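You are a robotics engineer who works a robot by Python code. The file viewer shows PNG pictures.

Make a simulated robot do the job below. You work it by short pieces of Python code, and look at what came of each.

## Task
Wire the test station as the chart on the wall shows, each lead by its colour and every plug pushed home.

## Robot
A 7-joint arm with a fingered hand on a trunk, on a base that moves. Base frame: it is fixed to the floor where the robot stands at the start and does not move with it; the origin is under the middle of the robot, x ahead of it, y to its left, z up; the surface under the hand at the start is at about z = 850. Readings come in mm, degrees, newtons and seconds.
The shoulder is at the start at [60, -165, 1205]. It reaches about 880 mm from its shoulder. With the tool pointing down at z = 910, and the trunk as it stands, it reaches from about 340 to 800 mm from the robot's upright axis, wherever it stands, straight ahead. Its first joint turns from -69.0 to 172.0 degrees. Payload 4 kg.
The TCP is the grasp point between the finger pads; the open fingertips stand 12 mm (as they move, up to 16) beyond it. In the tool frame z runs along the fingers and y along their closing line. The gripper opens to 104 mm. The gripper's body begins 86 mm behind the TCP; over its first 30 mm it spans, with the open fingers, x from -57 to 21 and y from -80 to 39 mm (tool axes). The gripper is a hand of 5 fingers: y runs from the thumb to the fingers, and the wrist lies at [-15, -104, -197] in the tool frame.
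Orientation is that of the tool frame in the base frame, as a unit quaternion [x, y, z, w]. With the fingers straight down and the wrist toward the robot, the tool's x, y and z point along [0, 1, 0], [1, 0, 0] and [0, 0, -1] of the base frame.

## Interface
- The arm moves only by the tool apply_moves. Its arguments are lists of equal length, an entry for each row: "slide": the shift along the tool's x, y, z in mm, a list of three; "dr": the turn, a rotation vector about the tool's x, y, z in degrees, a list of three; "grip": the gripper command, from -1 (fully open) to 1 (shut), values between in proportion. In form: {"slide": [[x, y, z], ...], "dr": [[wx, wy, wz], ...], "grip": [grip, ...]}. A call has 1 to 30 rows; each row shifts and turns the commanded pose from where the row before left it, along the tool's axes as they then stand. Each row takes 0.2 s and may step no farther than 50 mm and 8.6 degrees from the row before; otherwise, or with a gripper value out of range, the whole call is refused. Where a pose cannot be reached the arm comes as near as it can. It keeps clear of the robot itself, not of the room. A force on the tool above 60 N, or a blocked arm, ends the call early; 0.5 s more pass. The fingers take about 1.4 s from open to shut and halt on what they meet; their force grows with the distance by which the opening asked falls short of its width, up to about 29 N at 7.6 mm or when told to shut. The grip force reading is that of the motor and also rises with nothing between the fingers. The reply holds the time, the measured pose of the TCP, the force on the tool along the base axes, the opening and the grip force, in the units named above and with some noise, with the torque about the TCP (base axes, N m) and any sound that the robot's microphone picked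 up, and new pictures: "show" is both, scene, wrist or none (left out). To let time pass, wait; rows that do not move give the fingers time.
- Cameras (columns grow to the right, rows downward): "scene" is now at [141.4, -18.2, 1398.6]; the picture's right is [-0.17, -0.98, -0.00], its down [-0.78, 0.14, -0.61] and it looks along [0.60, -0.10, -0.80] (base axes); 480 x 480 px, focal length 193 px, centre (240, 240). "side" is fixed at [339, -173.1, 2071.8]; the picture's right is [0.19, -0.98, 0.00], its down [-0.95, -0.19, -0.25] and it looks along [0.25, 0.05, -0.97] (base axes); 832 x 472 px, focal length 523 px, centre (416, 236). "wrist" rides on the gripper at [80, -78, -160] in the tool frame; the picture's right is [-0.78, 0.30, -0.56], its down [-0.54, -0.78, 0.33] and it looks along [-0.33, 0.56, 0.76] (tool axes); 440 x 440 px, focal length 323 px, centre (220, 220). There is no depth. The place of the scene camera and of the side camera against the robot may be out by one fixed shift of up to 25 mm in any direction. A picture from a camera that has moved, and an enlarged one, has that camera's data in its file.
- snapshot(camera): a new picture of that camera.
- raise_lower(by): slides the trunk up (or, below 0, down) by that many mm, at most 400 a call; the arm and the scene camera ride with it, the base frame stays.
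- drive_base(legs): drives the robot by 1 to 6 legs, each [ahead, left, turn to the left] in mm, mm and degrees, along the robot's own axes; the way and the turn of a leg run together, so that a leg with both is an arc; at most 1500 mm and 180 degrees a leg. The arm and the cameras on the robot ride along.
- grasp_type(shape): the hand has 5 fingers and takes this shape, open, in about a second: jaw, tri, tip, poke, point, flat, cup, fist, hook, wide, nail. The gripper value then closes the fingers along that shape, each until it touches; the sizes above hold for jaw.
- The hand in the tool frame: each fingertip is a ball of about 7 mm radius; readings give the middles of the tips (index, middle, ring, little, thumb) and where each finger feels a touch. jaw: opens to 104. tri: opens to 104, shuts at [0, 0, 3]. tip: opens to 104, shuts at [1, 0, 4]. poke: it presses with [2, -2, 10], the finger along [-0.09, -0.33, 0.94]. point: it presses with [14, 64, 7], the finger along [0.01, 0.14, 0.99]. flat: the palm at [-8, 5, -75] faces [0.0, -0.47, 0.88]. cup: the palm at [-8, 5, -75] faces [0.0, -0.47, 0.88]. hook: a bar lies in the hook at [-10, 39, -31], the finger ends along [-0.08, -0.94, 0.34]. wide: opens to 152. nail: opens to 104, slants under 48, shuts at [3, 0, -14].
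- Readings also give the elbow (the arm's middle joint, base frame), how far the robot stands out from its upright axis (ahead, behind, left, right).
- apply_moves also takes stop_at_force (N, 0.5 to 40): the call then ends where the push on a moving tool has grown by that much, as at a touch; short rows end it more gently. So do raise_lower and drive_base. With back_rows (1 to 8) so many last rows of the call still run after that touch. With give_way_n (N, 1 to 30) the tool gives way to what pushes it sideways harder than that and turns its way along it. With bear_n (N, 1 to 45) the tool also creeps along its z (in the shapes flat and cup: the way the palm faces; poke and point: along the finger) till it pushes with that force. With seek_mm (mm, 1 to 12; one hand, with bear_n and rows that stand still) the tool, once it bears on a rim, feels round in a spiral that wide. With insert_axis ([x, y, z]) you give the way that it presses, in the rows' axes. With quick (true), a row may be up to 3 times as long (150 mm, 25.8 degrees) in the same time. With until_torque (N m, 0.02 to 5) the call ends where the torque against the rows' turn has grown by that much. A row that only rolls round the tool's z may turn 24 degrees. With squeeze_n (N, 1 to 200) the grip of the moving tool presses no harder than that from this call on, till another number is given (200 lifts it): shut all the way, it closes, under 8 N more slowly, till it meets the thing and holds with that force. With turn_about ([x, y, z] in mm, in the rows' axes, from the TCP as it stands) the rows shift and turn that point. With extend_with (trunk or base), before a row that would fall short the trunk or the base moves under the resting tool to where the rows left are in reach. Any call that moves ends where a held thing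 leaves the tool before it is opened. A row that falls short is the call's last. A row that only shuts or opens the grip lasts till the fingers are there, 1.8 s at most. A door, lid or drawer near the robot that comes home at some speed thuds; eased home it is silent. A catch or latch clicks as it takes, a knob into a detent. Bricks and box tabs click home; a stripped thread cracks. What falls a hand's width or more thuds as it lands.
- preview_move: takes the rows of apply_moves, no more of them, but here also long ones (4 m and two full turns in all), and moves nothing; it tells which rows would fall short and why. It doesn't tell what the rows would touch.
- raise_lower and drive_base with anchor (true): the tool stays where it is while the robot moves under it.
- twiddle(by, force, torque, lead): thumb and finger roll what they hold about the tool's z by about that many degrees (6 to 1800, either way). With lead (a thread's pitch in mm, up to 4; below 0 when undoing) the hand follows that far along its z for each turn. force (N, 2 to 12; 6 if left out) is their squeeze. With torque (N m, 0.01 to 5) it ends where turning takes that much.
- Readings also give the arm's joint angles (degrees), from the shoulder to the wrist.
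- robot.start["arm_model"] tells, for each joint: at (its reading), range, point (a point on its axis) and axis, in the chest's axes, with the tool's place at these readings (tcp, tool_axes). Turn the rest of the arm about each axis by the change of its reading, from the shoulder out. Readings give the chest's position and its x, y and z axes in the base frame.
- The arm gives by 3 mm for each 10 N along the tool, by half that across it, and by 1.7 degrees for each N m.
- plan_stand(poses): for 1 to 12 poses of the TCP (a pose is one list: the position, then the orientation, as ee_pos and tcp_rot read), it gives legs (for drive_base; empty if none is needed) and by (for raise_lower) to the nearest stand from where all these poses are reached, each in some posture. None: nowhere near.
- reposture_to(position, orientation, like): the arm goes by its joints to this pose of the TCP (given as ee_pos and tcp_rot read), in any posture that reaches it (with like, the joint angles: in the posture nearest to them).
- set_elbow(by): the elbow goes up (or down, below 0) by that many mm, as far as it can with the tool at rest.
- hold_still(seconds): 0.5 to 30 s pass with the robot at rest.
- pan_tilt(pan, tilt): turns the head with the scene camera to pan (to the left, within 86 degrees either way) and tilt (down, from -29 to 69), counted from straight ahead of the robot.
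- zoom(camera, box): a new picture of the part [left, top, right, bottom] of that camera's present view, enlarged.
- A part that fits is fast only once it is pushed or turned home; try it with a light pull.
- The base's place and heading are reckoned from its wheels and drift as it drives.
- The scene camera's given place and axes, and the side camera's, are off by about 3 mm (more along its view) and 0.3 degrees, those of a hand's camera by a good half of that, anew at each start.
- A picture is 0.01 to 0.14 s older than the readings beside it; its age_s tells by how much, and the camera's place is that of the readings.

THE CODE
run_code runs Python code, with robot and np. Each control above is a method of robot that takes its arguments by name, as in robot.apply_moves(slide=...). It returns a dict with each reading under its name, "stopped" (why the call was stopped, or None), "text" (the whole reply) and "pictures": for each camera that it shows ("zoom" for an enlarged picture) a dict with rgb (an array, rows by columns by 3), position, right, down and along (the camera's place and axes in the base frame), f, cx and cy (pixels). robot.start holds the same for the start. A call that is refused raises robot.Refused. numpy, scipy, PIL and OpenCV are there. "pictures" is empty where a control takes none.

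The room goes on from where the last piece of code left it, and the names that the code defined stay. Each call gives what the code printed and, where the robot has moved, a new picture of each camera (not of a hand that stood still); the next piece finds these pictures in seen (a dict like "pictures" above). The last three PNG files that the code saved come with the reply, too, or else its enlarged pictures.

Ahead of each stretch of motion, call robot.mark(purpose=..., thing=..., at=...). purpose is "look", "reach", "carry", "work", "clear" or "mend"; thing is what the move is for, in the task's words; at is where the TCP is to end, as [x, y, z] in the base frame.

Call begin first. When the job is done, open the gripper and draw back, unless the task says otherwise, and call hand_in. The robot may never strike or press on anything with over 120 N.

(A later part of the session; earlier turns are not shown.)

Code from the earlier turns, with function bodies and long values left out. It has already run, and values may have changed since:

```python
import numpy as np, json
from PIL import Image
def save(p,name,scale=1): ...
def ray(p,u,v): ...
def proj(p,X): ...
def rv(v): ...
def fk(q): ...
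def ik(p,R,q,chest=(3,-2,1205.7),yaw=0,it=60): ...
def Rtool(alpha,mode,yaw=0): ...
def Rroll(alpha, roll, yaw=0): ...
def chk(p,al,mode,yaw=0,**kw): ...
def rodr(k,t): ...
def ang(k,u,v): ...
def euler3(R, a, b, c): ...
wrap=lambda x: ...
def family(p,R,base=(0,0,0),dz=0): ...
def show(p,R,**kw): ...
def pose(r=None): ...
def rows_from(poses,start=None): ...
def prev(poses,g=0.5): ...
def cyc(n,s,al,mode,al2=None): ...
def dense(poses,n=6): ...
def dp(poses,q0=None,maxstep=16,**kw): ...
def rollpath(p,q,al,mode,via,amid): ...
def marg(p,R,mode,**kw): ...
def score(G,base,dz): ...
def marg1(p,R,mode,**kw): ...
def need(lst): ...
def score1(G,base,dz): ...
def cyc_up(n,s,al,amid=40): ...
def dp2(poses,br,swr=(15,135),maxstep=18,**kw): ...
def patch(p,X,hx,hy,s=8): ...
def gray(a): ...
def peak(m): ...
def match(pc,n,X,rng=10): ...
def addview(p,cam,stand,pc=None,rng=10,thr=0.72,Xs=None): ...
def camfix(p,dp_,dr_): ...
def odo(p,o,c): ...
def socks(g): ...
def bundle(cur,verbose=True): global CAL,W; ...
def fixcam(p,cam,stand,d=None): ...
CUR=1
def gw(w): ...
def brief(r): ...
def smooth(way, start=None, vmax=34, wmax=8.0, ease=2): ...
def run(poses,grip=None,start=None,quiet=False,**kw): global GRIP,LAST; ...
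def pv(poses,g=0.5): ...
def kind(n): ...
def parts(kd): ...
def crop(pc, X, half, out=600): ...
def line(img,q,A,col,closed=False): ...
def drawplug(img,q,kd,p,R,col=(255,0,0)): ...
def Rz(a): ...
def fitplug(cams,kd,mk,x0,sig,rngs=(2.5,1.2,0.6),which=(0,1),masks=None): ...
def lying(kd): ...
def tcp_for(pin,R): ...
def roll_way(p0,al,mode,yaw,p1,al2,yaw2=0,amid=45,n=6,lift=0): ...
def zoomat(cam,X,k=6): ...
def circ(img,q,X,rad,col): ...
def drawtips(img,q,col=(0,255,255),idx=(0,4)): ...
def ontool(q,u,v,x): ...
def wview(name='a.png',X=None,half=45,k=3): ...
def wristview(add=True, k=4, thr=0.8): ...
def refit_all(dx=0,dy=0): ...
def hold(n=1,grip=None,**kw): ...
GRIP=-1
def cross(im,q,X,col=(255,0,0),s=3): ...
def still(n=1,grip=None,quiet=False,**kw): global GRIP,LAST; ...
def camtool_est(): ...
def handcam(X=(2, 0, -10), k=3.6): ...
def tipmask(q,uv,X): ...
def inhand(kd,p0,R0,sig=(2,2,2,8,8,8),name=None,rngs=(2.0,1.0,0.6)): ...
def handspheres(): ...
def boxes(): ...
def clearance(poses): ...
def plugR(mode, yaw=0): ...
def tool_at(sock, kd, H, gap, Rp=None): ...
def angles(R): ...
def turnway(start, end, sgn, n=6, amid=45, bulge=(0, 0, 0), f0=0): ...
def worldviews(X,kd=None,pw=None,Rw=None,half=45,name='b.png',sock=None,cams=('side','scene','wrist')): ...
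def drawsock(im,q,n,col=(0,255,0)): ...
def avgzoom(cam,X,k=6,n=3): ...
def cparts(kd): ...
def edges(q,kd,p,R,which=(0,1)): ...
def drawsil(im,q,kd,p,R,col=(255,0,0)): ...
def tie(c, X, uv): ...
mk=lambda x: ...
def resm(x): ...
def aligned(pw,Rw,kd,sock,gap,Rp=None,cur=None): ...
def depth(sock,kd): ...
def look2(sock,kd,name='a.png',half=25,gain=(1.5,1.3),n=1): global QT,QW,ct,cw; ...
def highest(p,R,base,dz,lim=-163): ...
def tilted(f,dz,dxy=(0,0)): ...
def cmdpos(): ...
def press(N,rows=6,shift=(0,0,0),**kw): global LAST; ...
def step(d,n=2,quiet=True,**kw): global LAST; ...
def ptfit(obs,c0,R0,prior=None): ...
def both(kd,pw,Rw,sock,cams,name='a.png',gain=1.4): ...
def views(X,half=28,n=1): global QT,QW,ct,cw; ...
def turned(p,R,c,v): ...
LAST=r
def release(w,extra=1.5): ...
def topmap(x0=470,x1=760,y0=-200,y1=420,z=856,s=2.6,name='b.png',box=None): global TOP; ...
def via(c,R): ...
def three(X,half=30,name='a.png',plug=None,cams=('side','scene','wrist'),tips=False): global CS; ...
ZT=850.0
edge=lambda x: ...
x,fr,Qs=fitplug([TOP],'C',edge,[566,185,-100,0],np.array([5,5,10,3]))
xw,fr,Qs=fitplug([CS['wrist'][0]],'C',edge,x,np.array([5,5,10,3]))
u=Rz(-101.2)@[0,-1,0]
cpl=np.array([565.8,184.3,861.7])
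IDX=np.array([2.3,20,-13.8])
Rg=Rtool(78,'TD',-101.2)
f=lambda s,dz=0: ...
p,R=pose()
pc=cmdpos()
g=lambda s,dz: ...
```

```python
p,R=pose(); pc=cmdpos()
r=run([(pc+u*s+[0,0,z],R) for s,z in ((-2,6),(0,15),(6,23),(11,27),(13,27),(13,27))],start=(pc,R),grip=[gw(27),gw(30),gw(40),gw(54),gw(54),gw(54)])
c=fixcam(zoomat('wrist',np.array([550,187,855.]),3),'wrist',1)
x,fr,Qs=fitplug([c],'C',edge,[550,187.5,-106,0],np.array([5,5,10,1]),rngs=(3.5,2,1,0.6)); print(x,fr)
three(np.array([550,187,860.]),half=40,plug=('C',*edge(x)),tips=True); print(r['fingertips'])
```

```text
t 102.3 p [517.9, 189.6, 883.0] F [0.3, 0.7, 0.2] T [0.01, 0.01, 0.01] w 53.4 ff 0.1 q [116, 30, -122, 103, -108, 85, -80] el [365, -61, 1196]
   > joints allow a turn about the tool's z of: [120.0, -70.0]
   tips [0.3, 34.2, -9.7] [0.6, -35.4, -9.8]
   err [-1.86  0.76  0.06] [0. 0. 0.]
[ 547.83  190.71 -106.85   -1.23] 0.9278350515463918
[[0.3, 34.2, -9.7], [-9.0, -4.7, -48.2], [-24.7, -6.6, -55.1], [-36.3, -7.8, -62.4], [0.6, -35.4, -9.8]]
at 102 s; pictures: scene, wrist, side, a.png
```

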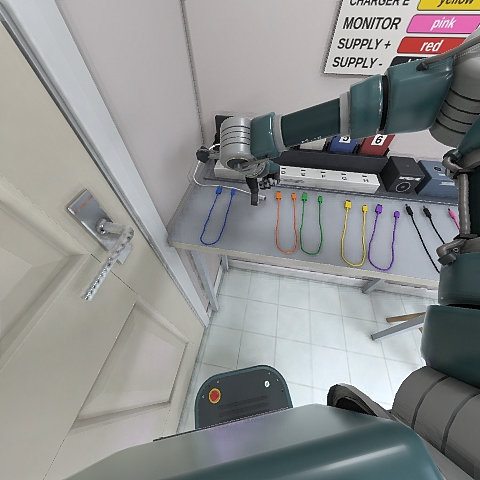

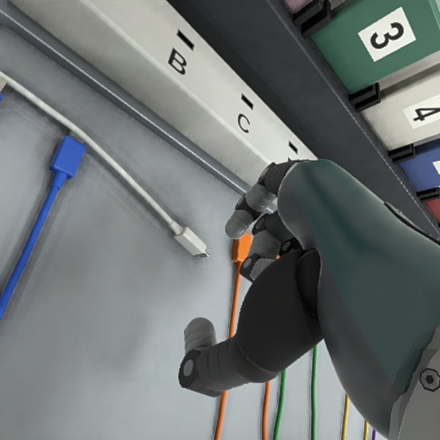

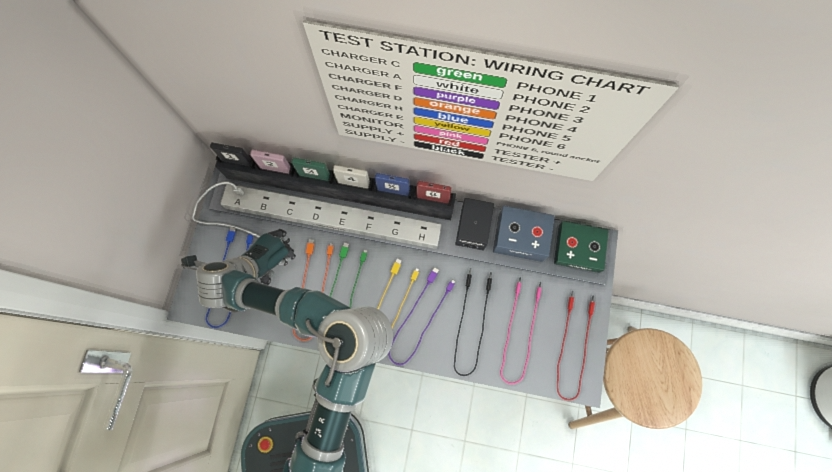

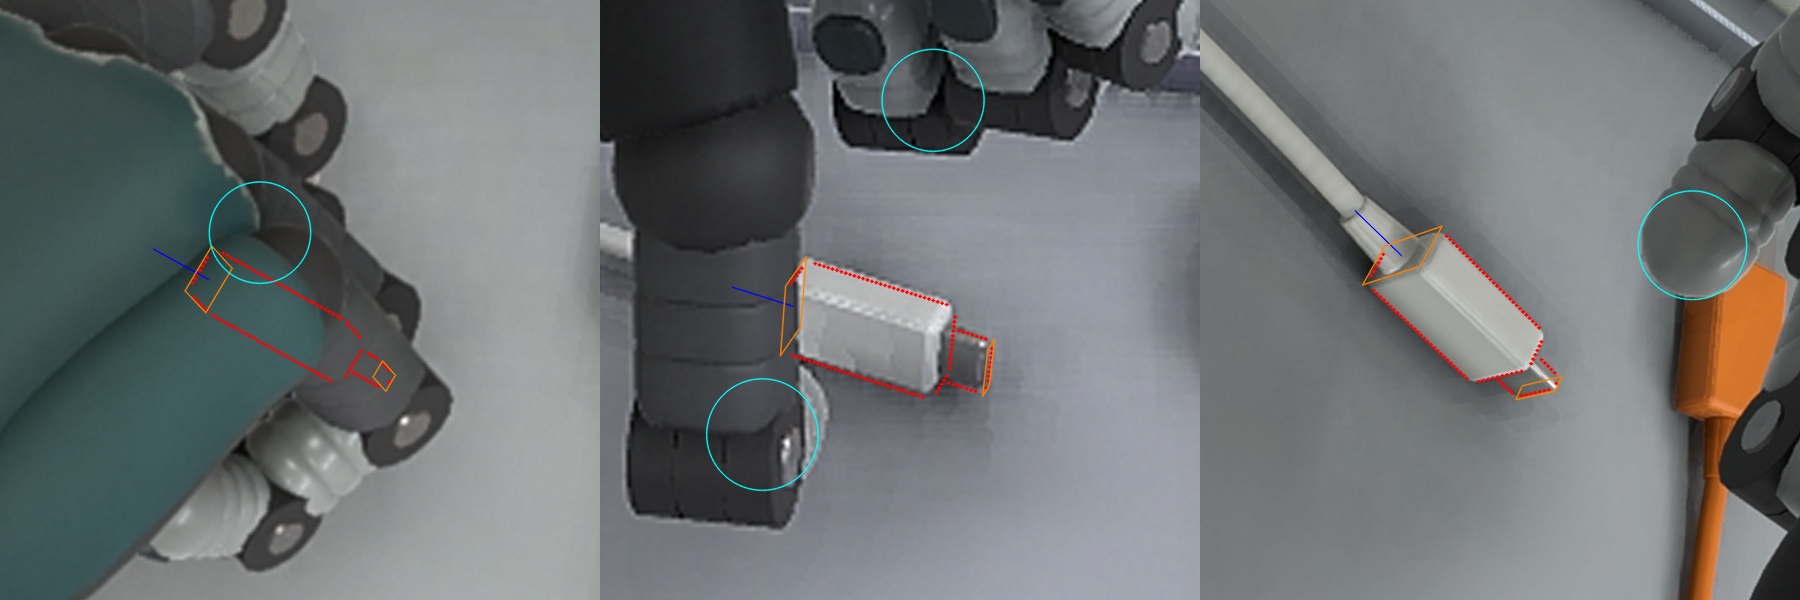

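```python
import inspect, time
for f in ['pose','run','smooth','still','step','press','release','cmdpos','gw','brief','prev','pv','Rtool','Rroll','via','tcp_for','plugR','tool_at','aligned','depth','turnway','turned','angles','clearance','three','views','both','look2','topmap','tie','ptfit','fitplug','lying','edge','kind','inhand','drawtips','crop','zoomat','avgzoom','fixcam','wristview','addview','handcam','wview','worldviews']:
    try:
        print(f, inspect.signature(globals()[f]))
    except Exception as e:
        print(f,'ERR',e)
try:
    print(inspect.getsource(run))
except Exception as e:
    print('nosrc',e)
print(LAST['text'])
```

```text
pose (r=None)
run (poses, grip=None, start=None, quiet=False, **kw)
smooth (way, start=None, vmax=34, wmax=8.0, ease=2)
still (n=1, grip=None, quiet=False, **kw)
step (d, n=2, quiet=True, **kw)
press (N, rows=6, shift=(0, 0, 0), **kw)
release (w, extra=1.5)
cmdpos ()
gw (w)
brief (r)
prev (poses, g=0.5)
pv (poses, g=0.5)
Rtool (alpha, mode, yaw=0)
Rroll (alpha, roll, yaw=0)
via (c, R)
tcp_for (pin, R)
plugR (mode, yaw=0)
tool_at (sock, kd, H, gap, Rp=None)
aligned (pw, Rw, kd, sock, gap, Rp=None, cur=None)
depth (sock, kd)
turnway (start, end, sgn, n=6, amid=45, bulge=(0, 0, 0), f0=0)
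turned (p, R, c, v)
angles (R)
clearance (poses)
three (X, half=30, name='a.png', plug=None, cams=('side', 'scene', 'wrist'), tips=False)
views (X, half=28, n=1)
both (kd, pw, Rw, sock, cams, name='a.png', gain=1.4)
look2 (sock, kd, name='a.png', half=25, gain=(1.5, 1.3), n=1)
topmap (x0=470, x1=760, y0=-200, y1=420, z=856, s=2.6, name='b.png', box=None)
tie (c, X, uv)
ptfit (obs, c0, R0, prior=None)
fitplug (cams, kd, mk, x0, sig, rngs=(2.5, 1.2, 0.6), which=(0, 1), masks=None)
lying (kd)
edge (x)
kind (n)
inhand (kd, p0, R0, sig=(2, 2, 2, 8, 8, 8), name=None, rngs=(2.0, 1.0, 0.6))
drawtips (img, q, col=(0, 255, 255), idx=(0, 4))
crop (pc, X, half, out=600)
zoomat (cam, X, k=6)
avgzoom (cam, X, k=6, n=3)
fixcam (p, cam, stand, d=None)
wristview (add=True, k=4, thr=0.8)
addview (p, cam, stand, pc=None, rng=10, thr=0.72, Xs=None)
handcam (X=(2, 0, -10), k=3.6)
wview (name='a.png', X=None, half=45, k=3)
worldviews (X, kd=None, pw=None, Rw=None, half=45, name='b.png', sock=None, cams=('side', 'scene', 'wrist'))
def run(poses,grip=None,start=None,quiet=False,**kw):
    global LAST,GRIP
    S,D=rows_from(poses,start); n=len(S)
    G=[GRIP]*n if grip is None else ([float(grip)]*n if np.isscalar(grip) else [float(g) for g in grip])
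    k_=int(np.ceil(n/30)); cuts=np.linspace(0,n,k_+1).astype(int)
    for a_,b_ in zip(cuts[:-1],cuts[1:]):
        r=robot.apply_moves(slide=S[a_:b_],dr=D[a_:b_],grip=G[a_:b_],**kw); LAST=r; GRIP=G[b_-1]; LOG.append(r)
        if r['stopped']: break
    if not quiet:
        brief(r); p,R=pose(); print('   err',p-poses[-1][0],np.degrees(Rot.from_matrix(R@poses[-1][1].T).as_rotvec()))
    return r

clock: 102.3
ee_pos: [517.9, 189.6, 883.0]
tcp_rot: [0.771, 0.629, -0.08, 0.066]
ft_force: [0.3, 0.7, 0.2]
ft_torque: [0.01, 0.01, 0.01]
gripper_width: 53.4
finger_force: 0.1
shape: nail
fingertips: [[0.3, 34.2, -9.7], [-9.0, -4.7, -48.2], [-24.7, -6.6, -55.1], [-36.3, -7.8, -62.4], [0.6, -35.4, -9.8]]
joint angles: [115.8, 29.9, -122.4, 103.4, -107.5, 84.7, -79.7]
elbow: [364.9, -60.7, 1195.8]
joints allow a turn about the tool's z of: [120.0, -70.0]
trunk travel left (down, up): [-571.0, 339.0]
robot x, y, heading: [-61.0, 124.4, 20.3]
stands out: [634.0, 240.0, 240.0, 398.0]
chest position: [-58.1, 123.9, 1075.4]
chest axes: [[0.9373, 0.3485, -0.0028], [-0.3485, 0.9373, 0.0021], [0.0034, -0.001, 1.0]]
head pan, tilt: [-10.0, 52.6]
at 102 s; pictures: none, as the robot has not moved
```

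```python
three(np.array([547.8,190.7,858]),half=50,name='a.png',tips=True)
topmap()
p=robot.snapshot(camera='scene'); save(p['pictures']['scene']['rgb'],'c.png') if 'pictures' in p else None
```

```text
Traceback (most recent call last):
  File "code82", line 3, in <module>
    p=robot.snapshot(camera='scene'); save(p['pictures']['scene']['rgb'],'c.png') if 'pictures' in p else None
                                      ~~~~^^^^^^^^^^^^^^^^^^^^^^^^^^^^^^^^^^^^^^^
  File "code1", line 7, in save
    im=Image.fromarray(np.asarray(p['rgb']).astype(np.uint8))
                                  ~^^^^^^^
IndexError: only integers, slices (`:`), ellipsis (`...`), numpy.newaxis (`None`) and integer or boolean arrays are valid indices
at 102 s; pictures: a.png, b.png
```

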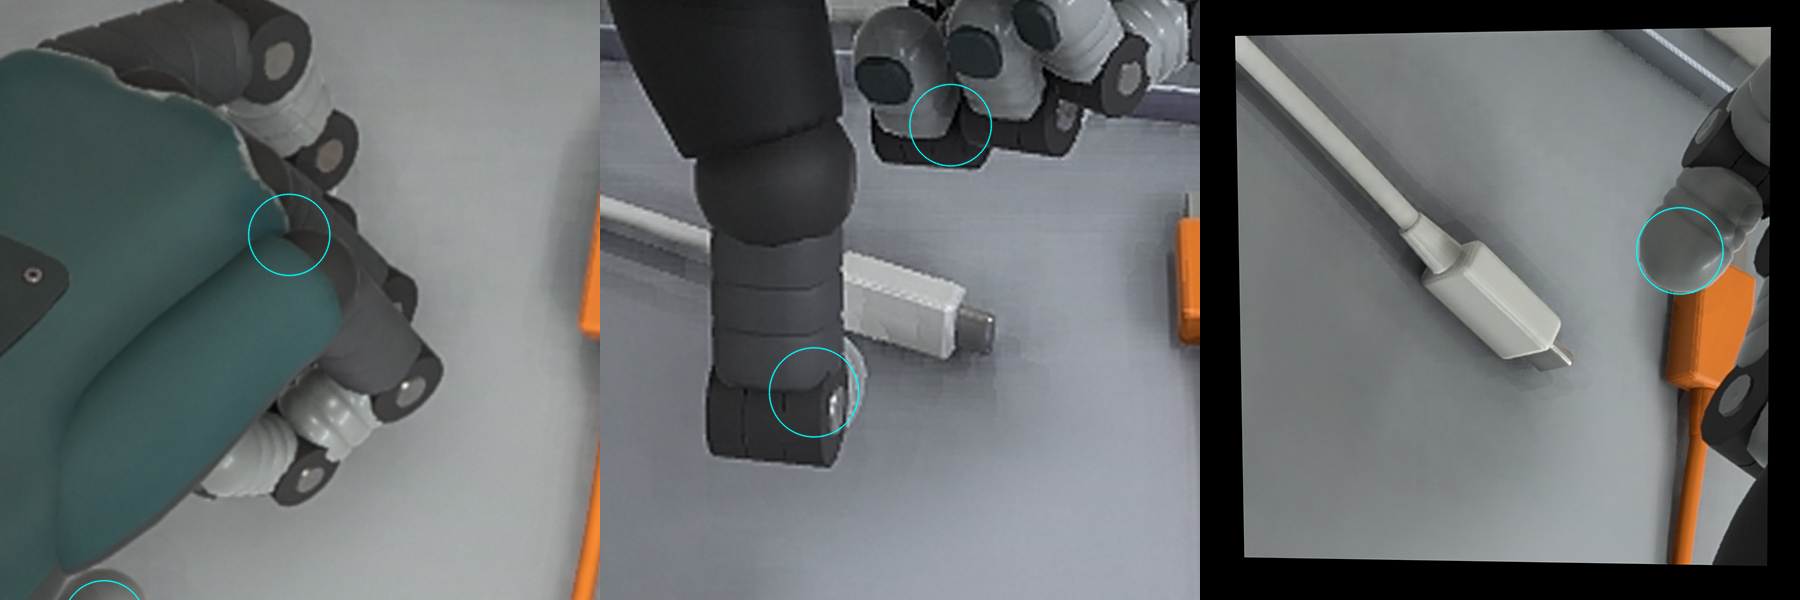

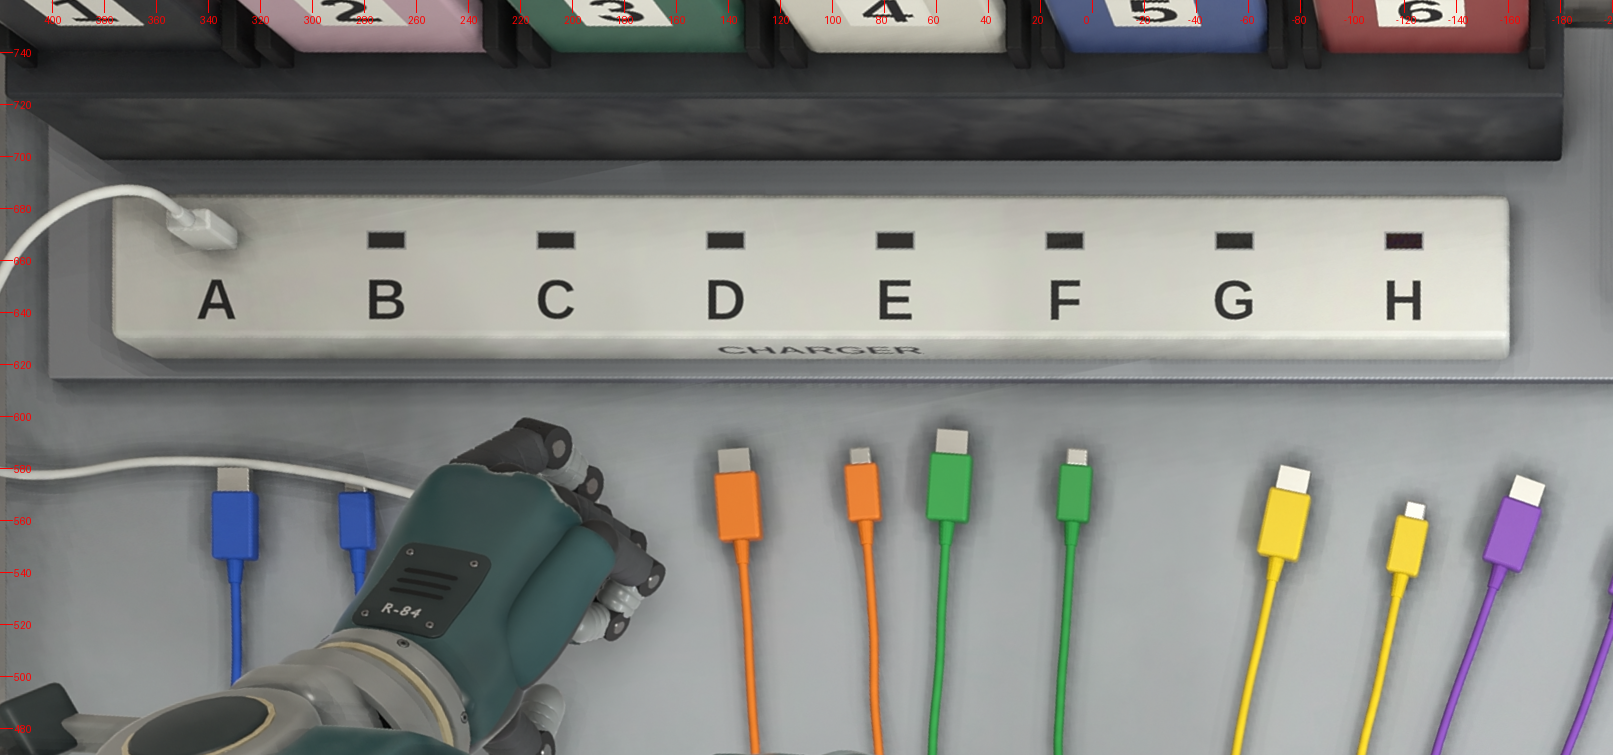

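```python
save(robot.snapshot(camera='scene')['pictures']['scene'],'c.png')
save(robot.snapshot(camera='side')['pictures']['side'],'b.png')
```

```text
at 102 s; pictures: c.png, b.png
```

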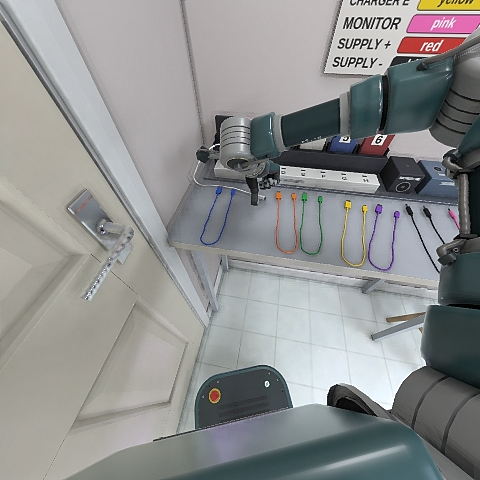

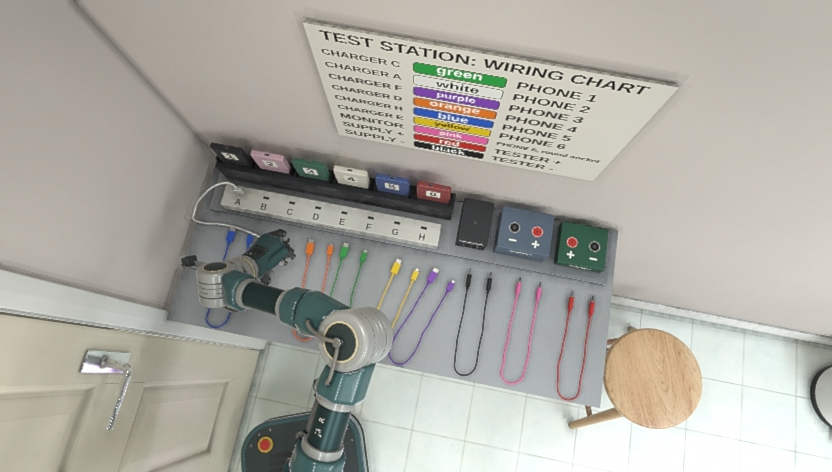

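```python
p,R=pose()
pc=np.array([x[0],x[1],0]); nn=np.array([np.cos(np.radians(x[2]+90)),np.sin(np.radians(x[2]+90)),0]); uu=np.array([np.cos(np.radians(x[2])),np.sin(np.radians(x[2])),0])
print(nn,uu)
Rt=Rtool(78,'TD',-101.2)
ball=pc+nn*5+[0,0,850+18.9+9]
tipg=np.array([2.5,48,2.0])
tgt=ball-Rt@tipg
print(tgt,p)
robot.mark(purpose='work',thing='white lead, small plug',at=tgt.tolist())
P=smooth([(tgt+[0,0,2],Rt)],vmax=6,ease=1)
g=np.linspace(GRIP,gw(82),len(P)+1)[1:]
run(P,grip=g); still(1)
print(LAST['fingertips'])
three(np.array([547.8,190.7,862]),half=40,name='a.png',tips=True)
```

```text
[ 0.96 -0.29  0.  ] [-0.29 -0.96  0.  ]
[505.14 196.59 880.38] [517.9 189.6 883. ]
t 103.6 p [507.3, 194.6, 882.9] F [0.4, 0.0, -0.8] T [0.0, -0.01, 0.0] w 82.2 ff 0.0 q [116, 29, -122, 105, -107, 85, -78] el [368, -55, 1197]
   > joints allow a turn about the tool's z of: [280.0, -70.0]
   tips [0.2, 48.1, 4.1] [0.3, -48.5, 3.3]
   err [ 2.16 -1.99  0.52] [ 0.16 -0.12  0.11]
t 103.8 p [507.3, 194.6, 882.9] F [1.2, 0.0, 0.0] T [0.02, -0.02, -0.02] w 81.7 ff 0.1 q [116, 29, -122, 105, -107, 85, -78] el [368, -55, 1197]
   > mean force: [-0.04, -0.12, -0.27]
   > joints allow a turn about the tool's z of: [280.0, -70.0]
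   tips [0.2, 48.1, 4.1] [0.0, -48.8, 2.4]
[[0.2, 48.1, 4.1], [-9.0, -4.7, -48.2], [-24.7, -6.6, -55.1], [-36.3, -7.8, -62.4], [0.0, -48.8, 2.4]]
at 104 s; pictures: scene, wrist, side, a.png
```

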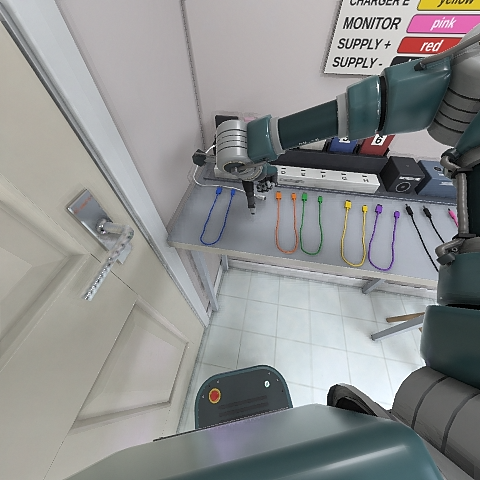

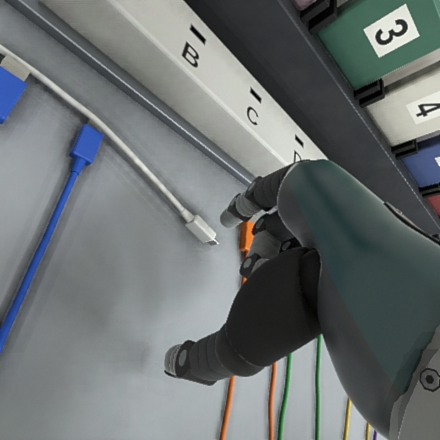

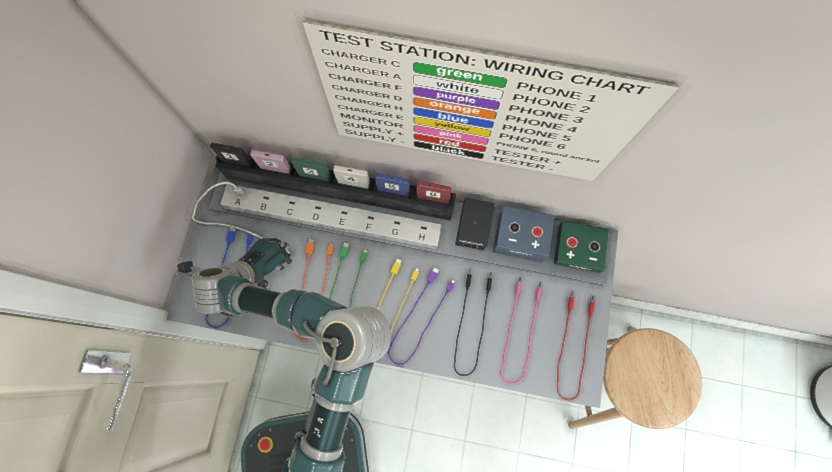

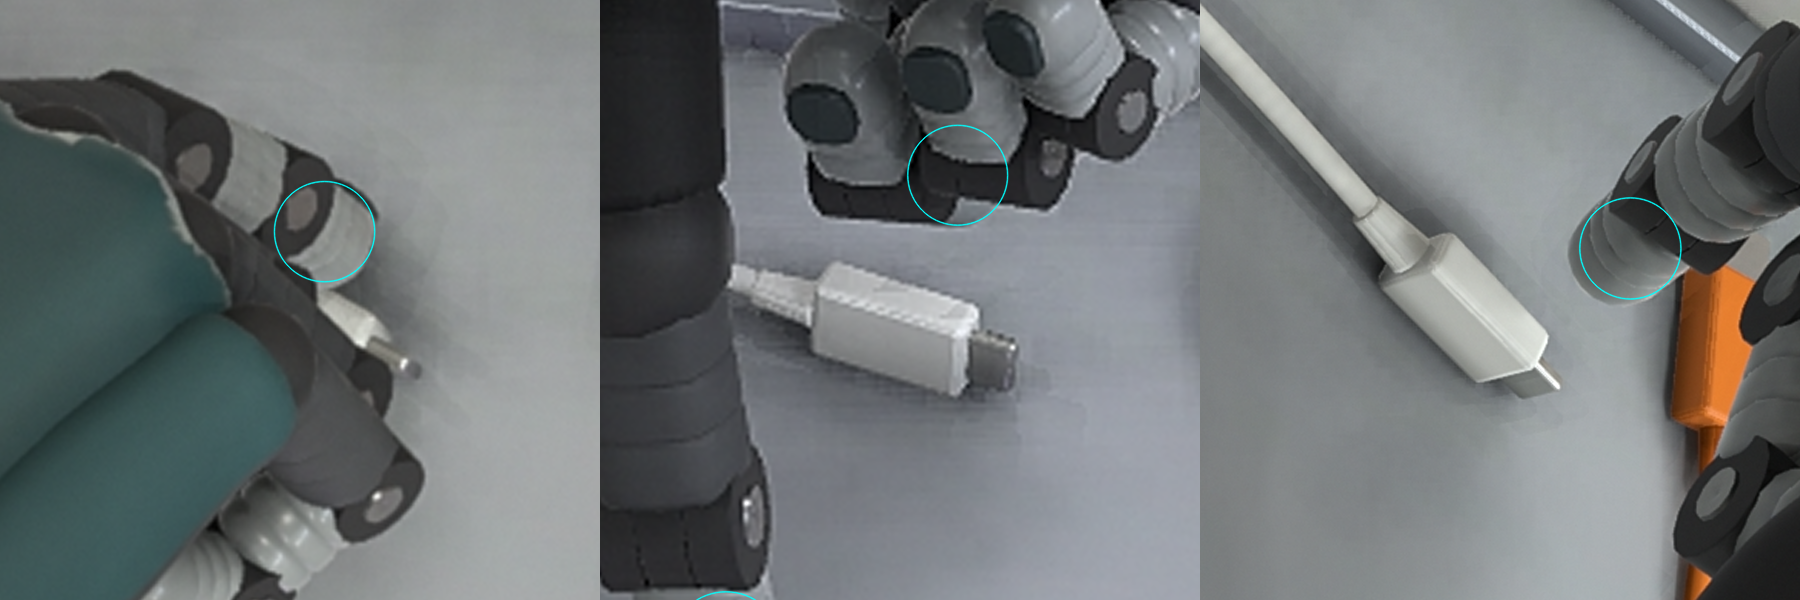

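```python
p,R=pose(); tip=np.array(LAST['fingertips'][0]); b=p+R@tip
print('ball',b,'s',(b-pc)@nn-3.5,'u',(b-pc)@uu,'cmd',cmdpos())
want=pc+nn*4.5+uu*0.5+[0,0,850+17.0]
d=want-b
print(d)
P=[(p+np.r_[d[:2]*min(1,f*2.5),d[2]*f],R) for f in np.linspace(0,1,7)[1:]]
run(P,stop_at_force=1.5); 
still(3)
p,R=pose(); b=p+R@np.array(LAST['fingertips'][0]); print('ball',b,'s',(b-pc)@nn-3.5,'u',(b-pc)@uu,'cmd',cmdpos())
three(np.array([547.8,190.7,860]),half=30,name='a.png',tips=True)
```

```text
ball [554.38 184.72 878.92] s 4.509511961350322 u 3.8356973553298888 cmd [506.91 195.84 881.98]
[ -2.39   4.21 -11.92]
t 105.8 p [505.3, 199.4, 872.1] F [-0.4, 0.5, 1.0] T [-0.01, -0.05, 0.01] w 81.7 ff 0.0 q [115, 28, -122, 105, -108, 85, -77] el [367, -49, 1191]
   > touch: [[1.7, 47.4, 10.2], -, -, -, -]
   > joints allow a turn about the tool's z of: [280.0, -70.0]
   > stopped in row 6: the force on the tool changed by as much as was asked; the commanded pose now lies on the row's line, as far along as the tool got
   tips [0.2, 48.1, 4.1] [0.0, -48.8, 2.4]
   err [0.39 0.59 1.12] [0. 0. 0.]
t 106.5 p [505.3, 199.4, 872.2] F [-0.3, 0.1, 0.6] T [-0.01, -0.02, 0.01] w 80.9 ff 0.1 q [115, 28, -122, 105, -108, 85, -77] el [367, -49, 1191]
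   > mean force: [0.08, 0.03, 0.68]
   > touch: [[1.1, 47.3, 9.4], -, -, -, -]
   > joints allow a turn about the tool's z of: [280.0, -70.0]
   tips [0.2, 48.1, 4.1] [0.0, -48.8, 2.4]
ball [552.38 189.52 868.22] s 1.2037939628723642 u -0.17830669480994643 cmd [504.51 200.24 871.78]
at 107 s; pictures: scene, wrist, side, a.png
```

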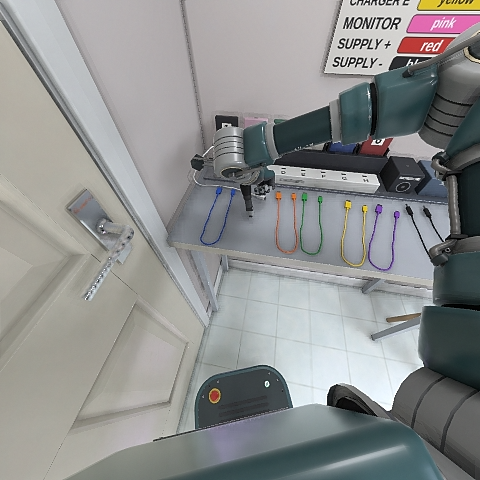

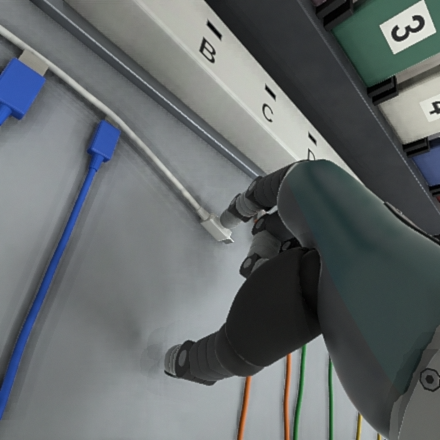

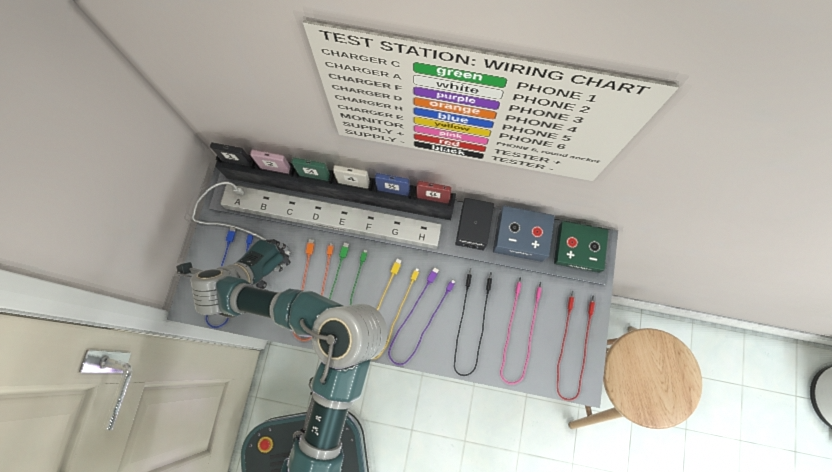

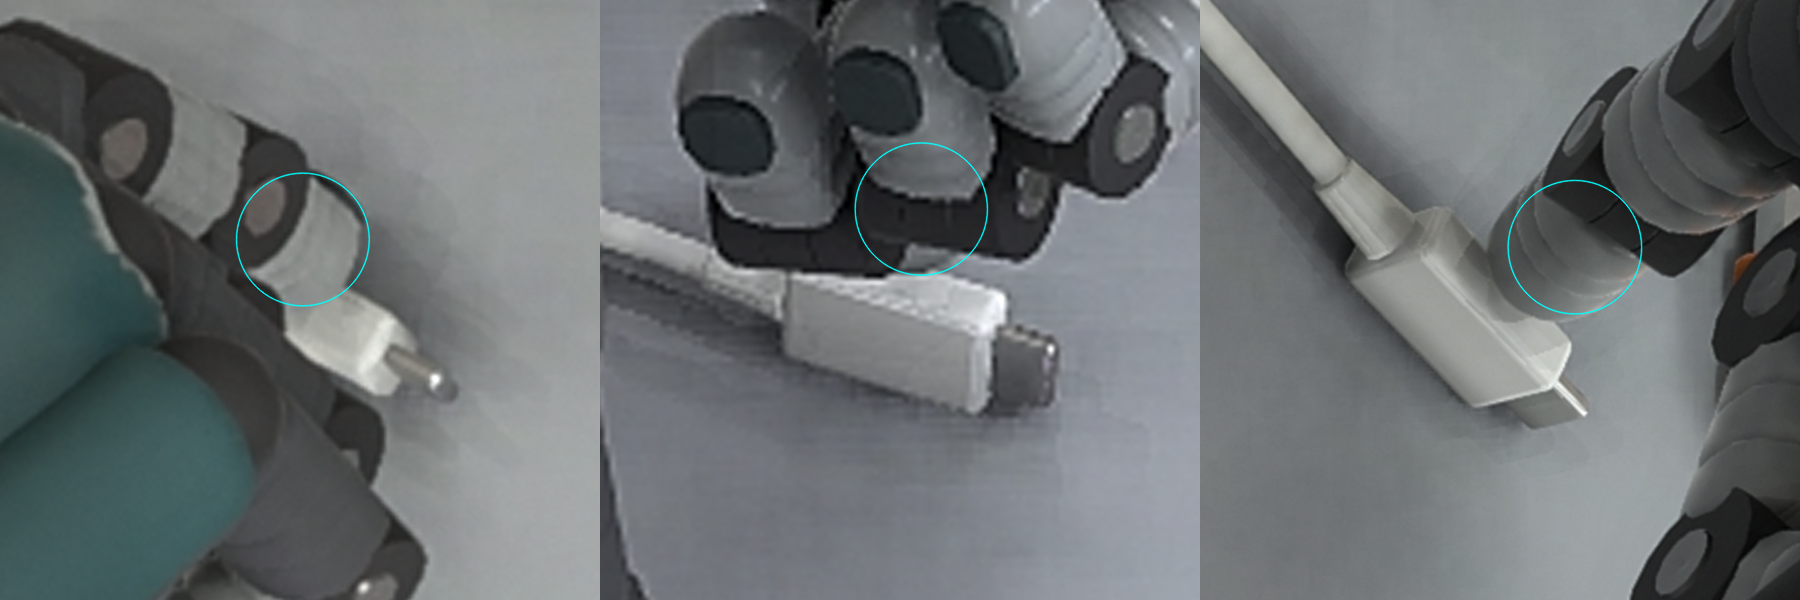

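```python
p,R=pose()
path=[(0.3,-0.6),(1.3,-0.9),(2.5,-1.1),(4.2,-1.6),(6.1,-2.2),(8.1,-3.0),(10.1,-3.8),(12,-4.8),(13.5,-5.4)]
P=[(p+nn*s+[0,0,h],R) for s,h in path]
run(P,stop_at_force=5); still(1)
three(np.array([553,190,858]),half=30,name='a.png',tips=True)
```

```text
t 108.8 p [516.8, 196.4, 866.9] F [0.6, 0.5, -0.1] T [-0.02, 0.02, 0.0] w 79.8 ff 0.2 q [114, 29, -123, 103, -109, 84, -78] el [368, -50, 1189]
   > joints allow a turn about the tool's z of: [280.0, -70.0]
   tips [0.2, 48.1, 4.1] [0.0, -48.8, 2.4]
   err [-1.42  0.91  0.1 ] [0. 0. 0.]
t 109.5 p [516.8, 196.4, 867.0] F [0.7, -0.4, -0.6] T [-0.02, 0.01, 0.0] w 79.7 ff 0.1 q [114, 29, -123, 103, -109, 84, -78] el [368, -50, 1189]
   > mean force: [-0.07, 0.21, -0.24]
   > joints allow a turn about the tool's z of: [280.0, -70.0]
   tips [0.2, 48.1, 4.1] [0.0, -48.8, 2.4]
at 110 s; pictures: scene, wrist, side, a.png
```

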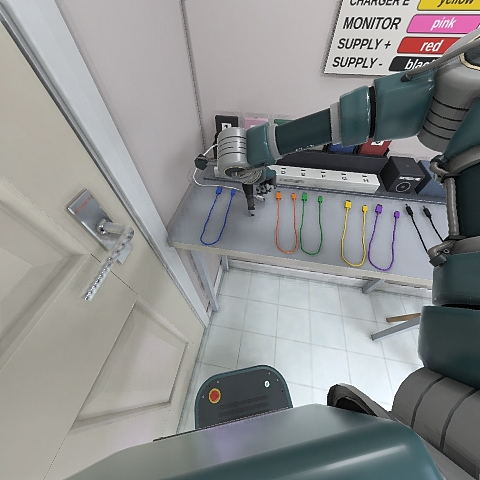

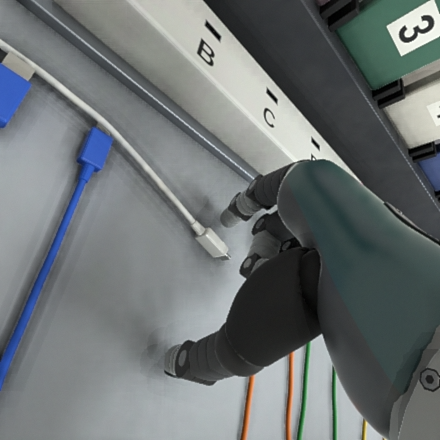

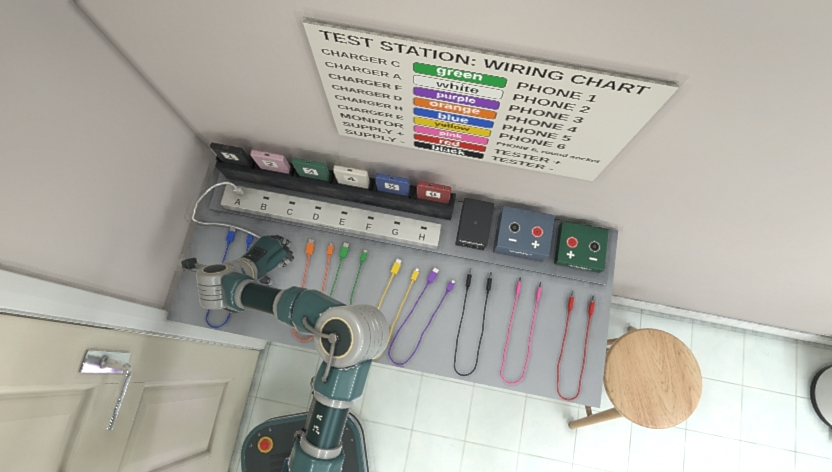

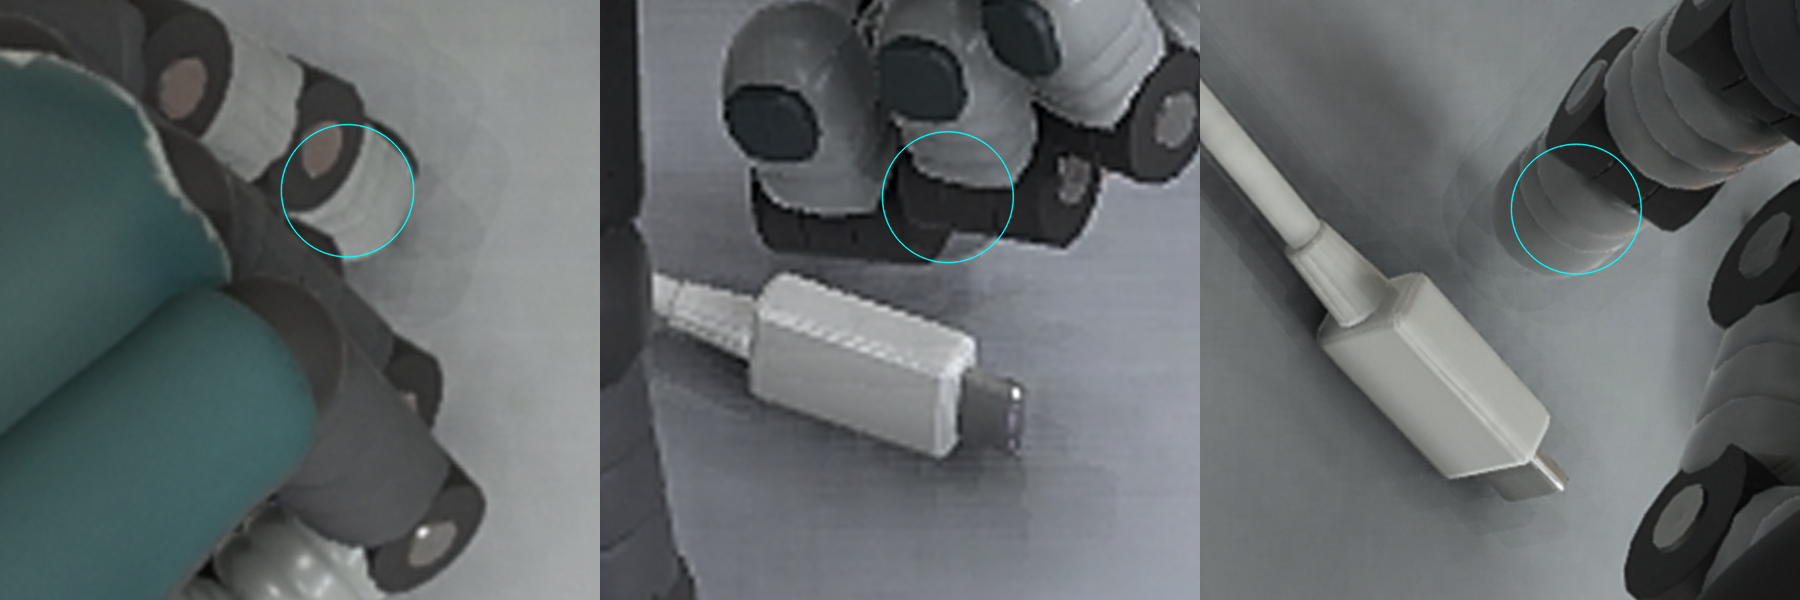

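```python
X=np.array([590,320,900.])
cs={}
out=[]
for cam,k in (('side',3.5),('scene',4)):
    c=fixcam(avgzoom(cam,X,k,2),cam,CUR); cs[cam]=c; q=crop(c,X,150,900); cs[cam+'q']=q; out.append(q['rgb'])
Image.fromarray(np.hstack(out)).save('a.png')
cw=fixcam(avgzoom('wrist',np.array([545,191,856.]),3.3,1),'wrist',CUR); csn=fixcam(avgzoom('scene',np.array([545,191,856.]),6,1),'scene',CUR)
x2,fr,Qs=fitplug([cw,csn],'C',edge,[544,192,-110,0],np.array([4,4,8,8.]),rngs=(4,2.5,1.2,0.6))
print(x2,fr)
o=[]
for q in Qs:
    im=q['rgb'].copy(); drawplug(im,q,'C',*edge(x2)); o.append(im)
Image.fromarray(np.hstack(o)).save('b.png')
```

```text
[ 545.03  194.08 -108.75   -1.36] 0.8137931034482758
at 110 s; pictures: a.png, b.png
```

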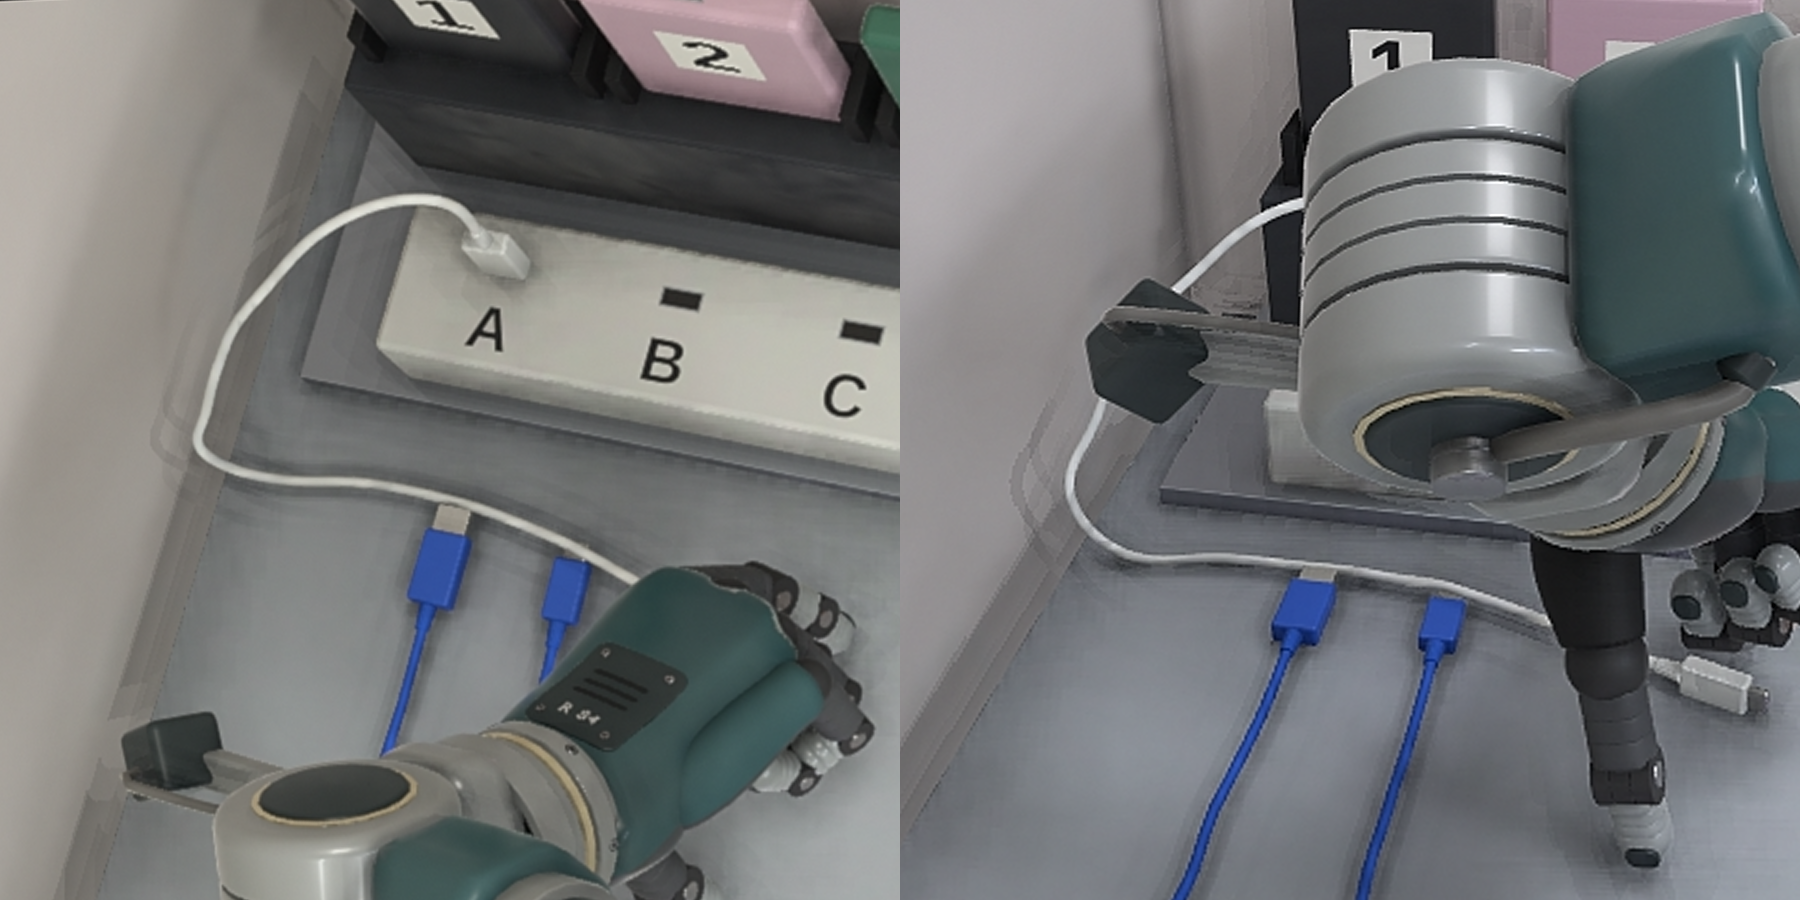

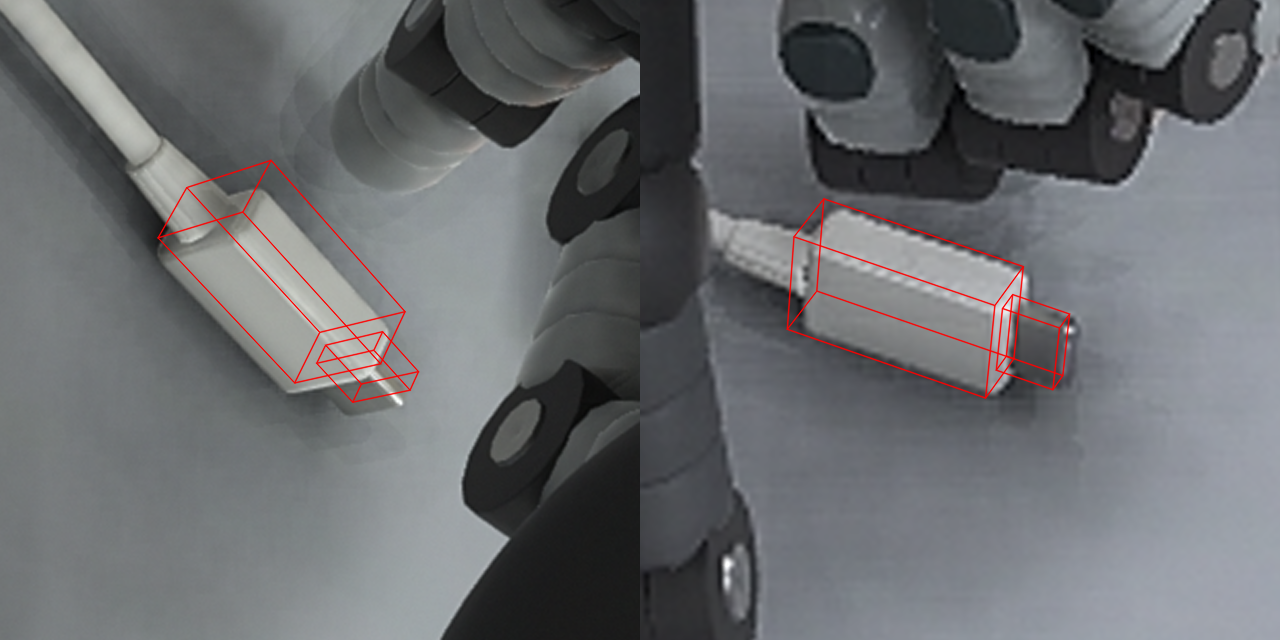

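```python
from scipy.interpolate import splprep, splev
from scipy.spatial import cKDTree
a_=np.array([(484,240),(470,216),(448,204),(420,199),(385,203),(345,217),(305,243),(270,279),(238,322),(218,370),(205,415),(199,440),(208,457),(235,470),(270,478),(320,482),(370,485),(420,493),(470,508),(520,524),(580,553),(635,580)],float)
b_=np.array([(1303,204),(1270,213),(1235,235),(1205,262),(1180,286),(1100,405),(1085,440),(1071,480),(1075,510),(1090,535),(1115,552),(1150,559),(1200,558),(1260,561),(1320,567),(1380,576),(1440,583),(1490,598),(1550,622)],float)-[900,0]
def dense(a,n=400):
    tck,u=splprep(a.T,s=0,k=3); return np.array(splev(np.linspace(0,1,n),tck)).T
A2=dense(a_); B2=dense(b_)
qa,qb=cs['sideq'],cs['sceneq']
pts=[]
for uv in A2[::10]:
    o,d=ray(qa,*uv); zs=np.arange(848,1010,0.5); Xs=o+((zs-o[2])/d[2])[:,None]*d
    dd,ii=cKDTree(B2).query(proj(qb,Xs)); j=dd.argmin(); pts.append(Xs[j]); print(Xs[j].round(1),round(dd[j],1),ii[j])
pts=np.array(pts)
```

```text
[651.4 311.3 943. ] 118.1 0
[658.  317.5 941.5] 103.7 0
[660.9 324.7 942.5] 83.9 0
[660.9 331.6 945.5] 62.6 0
[658.9 337.9 949. ] 41.8 0
[655.2 343.2 953.5] 22.0 0
[650.5 347.8 958.5] 3.1 0
[646.1 353.7 959.5] 0.9 8
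[641.6 360.1 958. ] 0.8 18
[636.8 366.2 955.5] 0.5 28
[631.8 372.6 951. ] 0.3 40
[626.6 378.6 946. ] 0.1 52
[621.2 384.4 941. ] 0.5 64
[615.2 389.2 937. ] 0.4 75
[609.3 394.1 931.5] 0.2 87
[602.9 397.7 926.5] 0.6 98
[612.2 434.5 852.5] 0.3 171
[601.8 429.3 862.5] 0.4 169
[581.3 401.3 919. ] 0.1 124
[578.7 413.7 894. ] 0.1 154
[560.1 379.2 953.5] 0.3 98
[575.4 413.5 866. ] 0.4 187
[548.4 342.4 997. ] 0.3 40
[577.1 401.2 855. ] 0.2 208
[578.2 393.3 853.5] 0.3 218
[579.4 384.6 854. ] 0.7 229
[580.6 375.9 854.5] 1.1 239
[581.7 367.5 854.5] 0.4 250
[582.5 358.8 855. ] 1.1 261
[583.  350.6 854.5] 0.2 271
[582.7 341.9 855. ] 1.0 281
[582.  333.2 855.5] 0.5 292
[581.1 324.6 856. ] 0.6 302
[580.4 316.2 856. ] 0.9 313
[579.4 307.7 856.5] 0.3 323
[577.6 298.7 858.5] 0.9 334
[575.4 290.  860. ] 0.6 344
[573.1 281.6 861. ] 1.1 355
[571.  273.8 860.5] 0.7 365
[569.3 266.2 859.5] 0.4 375
at 110 s; pictures: none, as the robot has not moved
```

```python
o=[]
for c,x0 in ((cw,[542.5,192,-109,0]),(csn,[544,192,-109,0])):
    x2,fr,Qs=fitplug([c],'C',edge,x0,np.array([4,4,8,1.]),rngs=(1.5,1.0,0.6))
    print(x2,fr); q=Qs[0]; im=q['rgb'].copy(); drawplug(im,q,'C',*edge(x2)); drawtips(im,q); o.append(im)
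Image.fromarray(np.hstack(o)).save('b.png')
p,R=pose(); print(p+R@np.array(LAST['fingertips'][0]),cmdpos()-p)
```

```text
[ 541.71  191.68 -108.41    0.24] 0.8648648648648649
[ 544.76  193.04 -108.61    0.43] 0.8411214953271028
[563.88 186.52 863.02] [ 0.71 -0.16 -0.22]
at 110 s; pictures: scene, wrist, side, b.png
```

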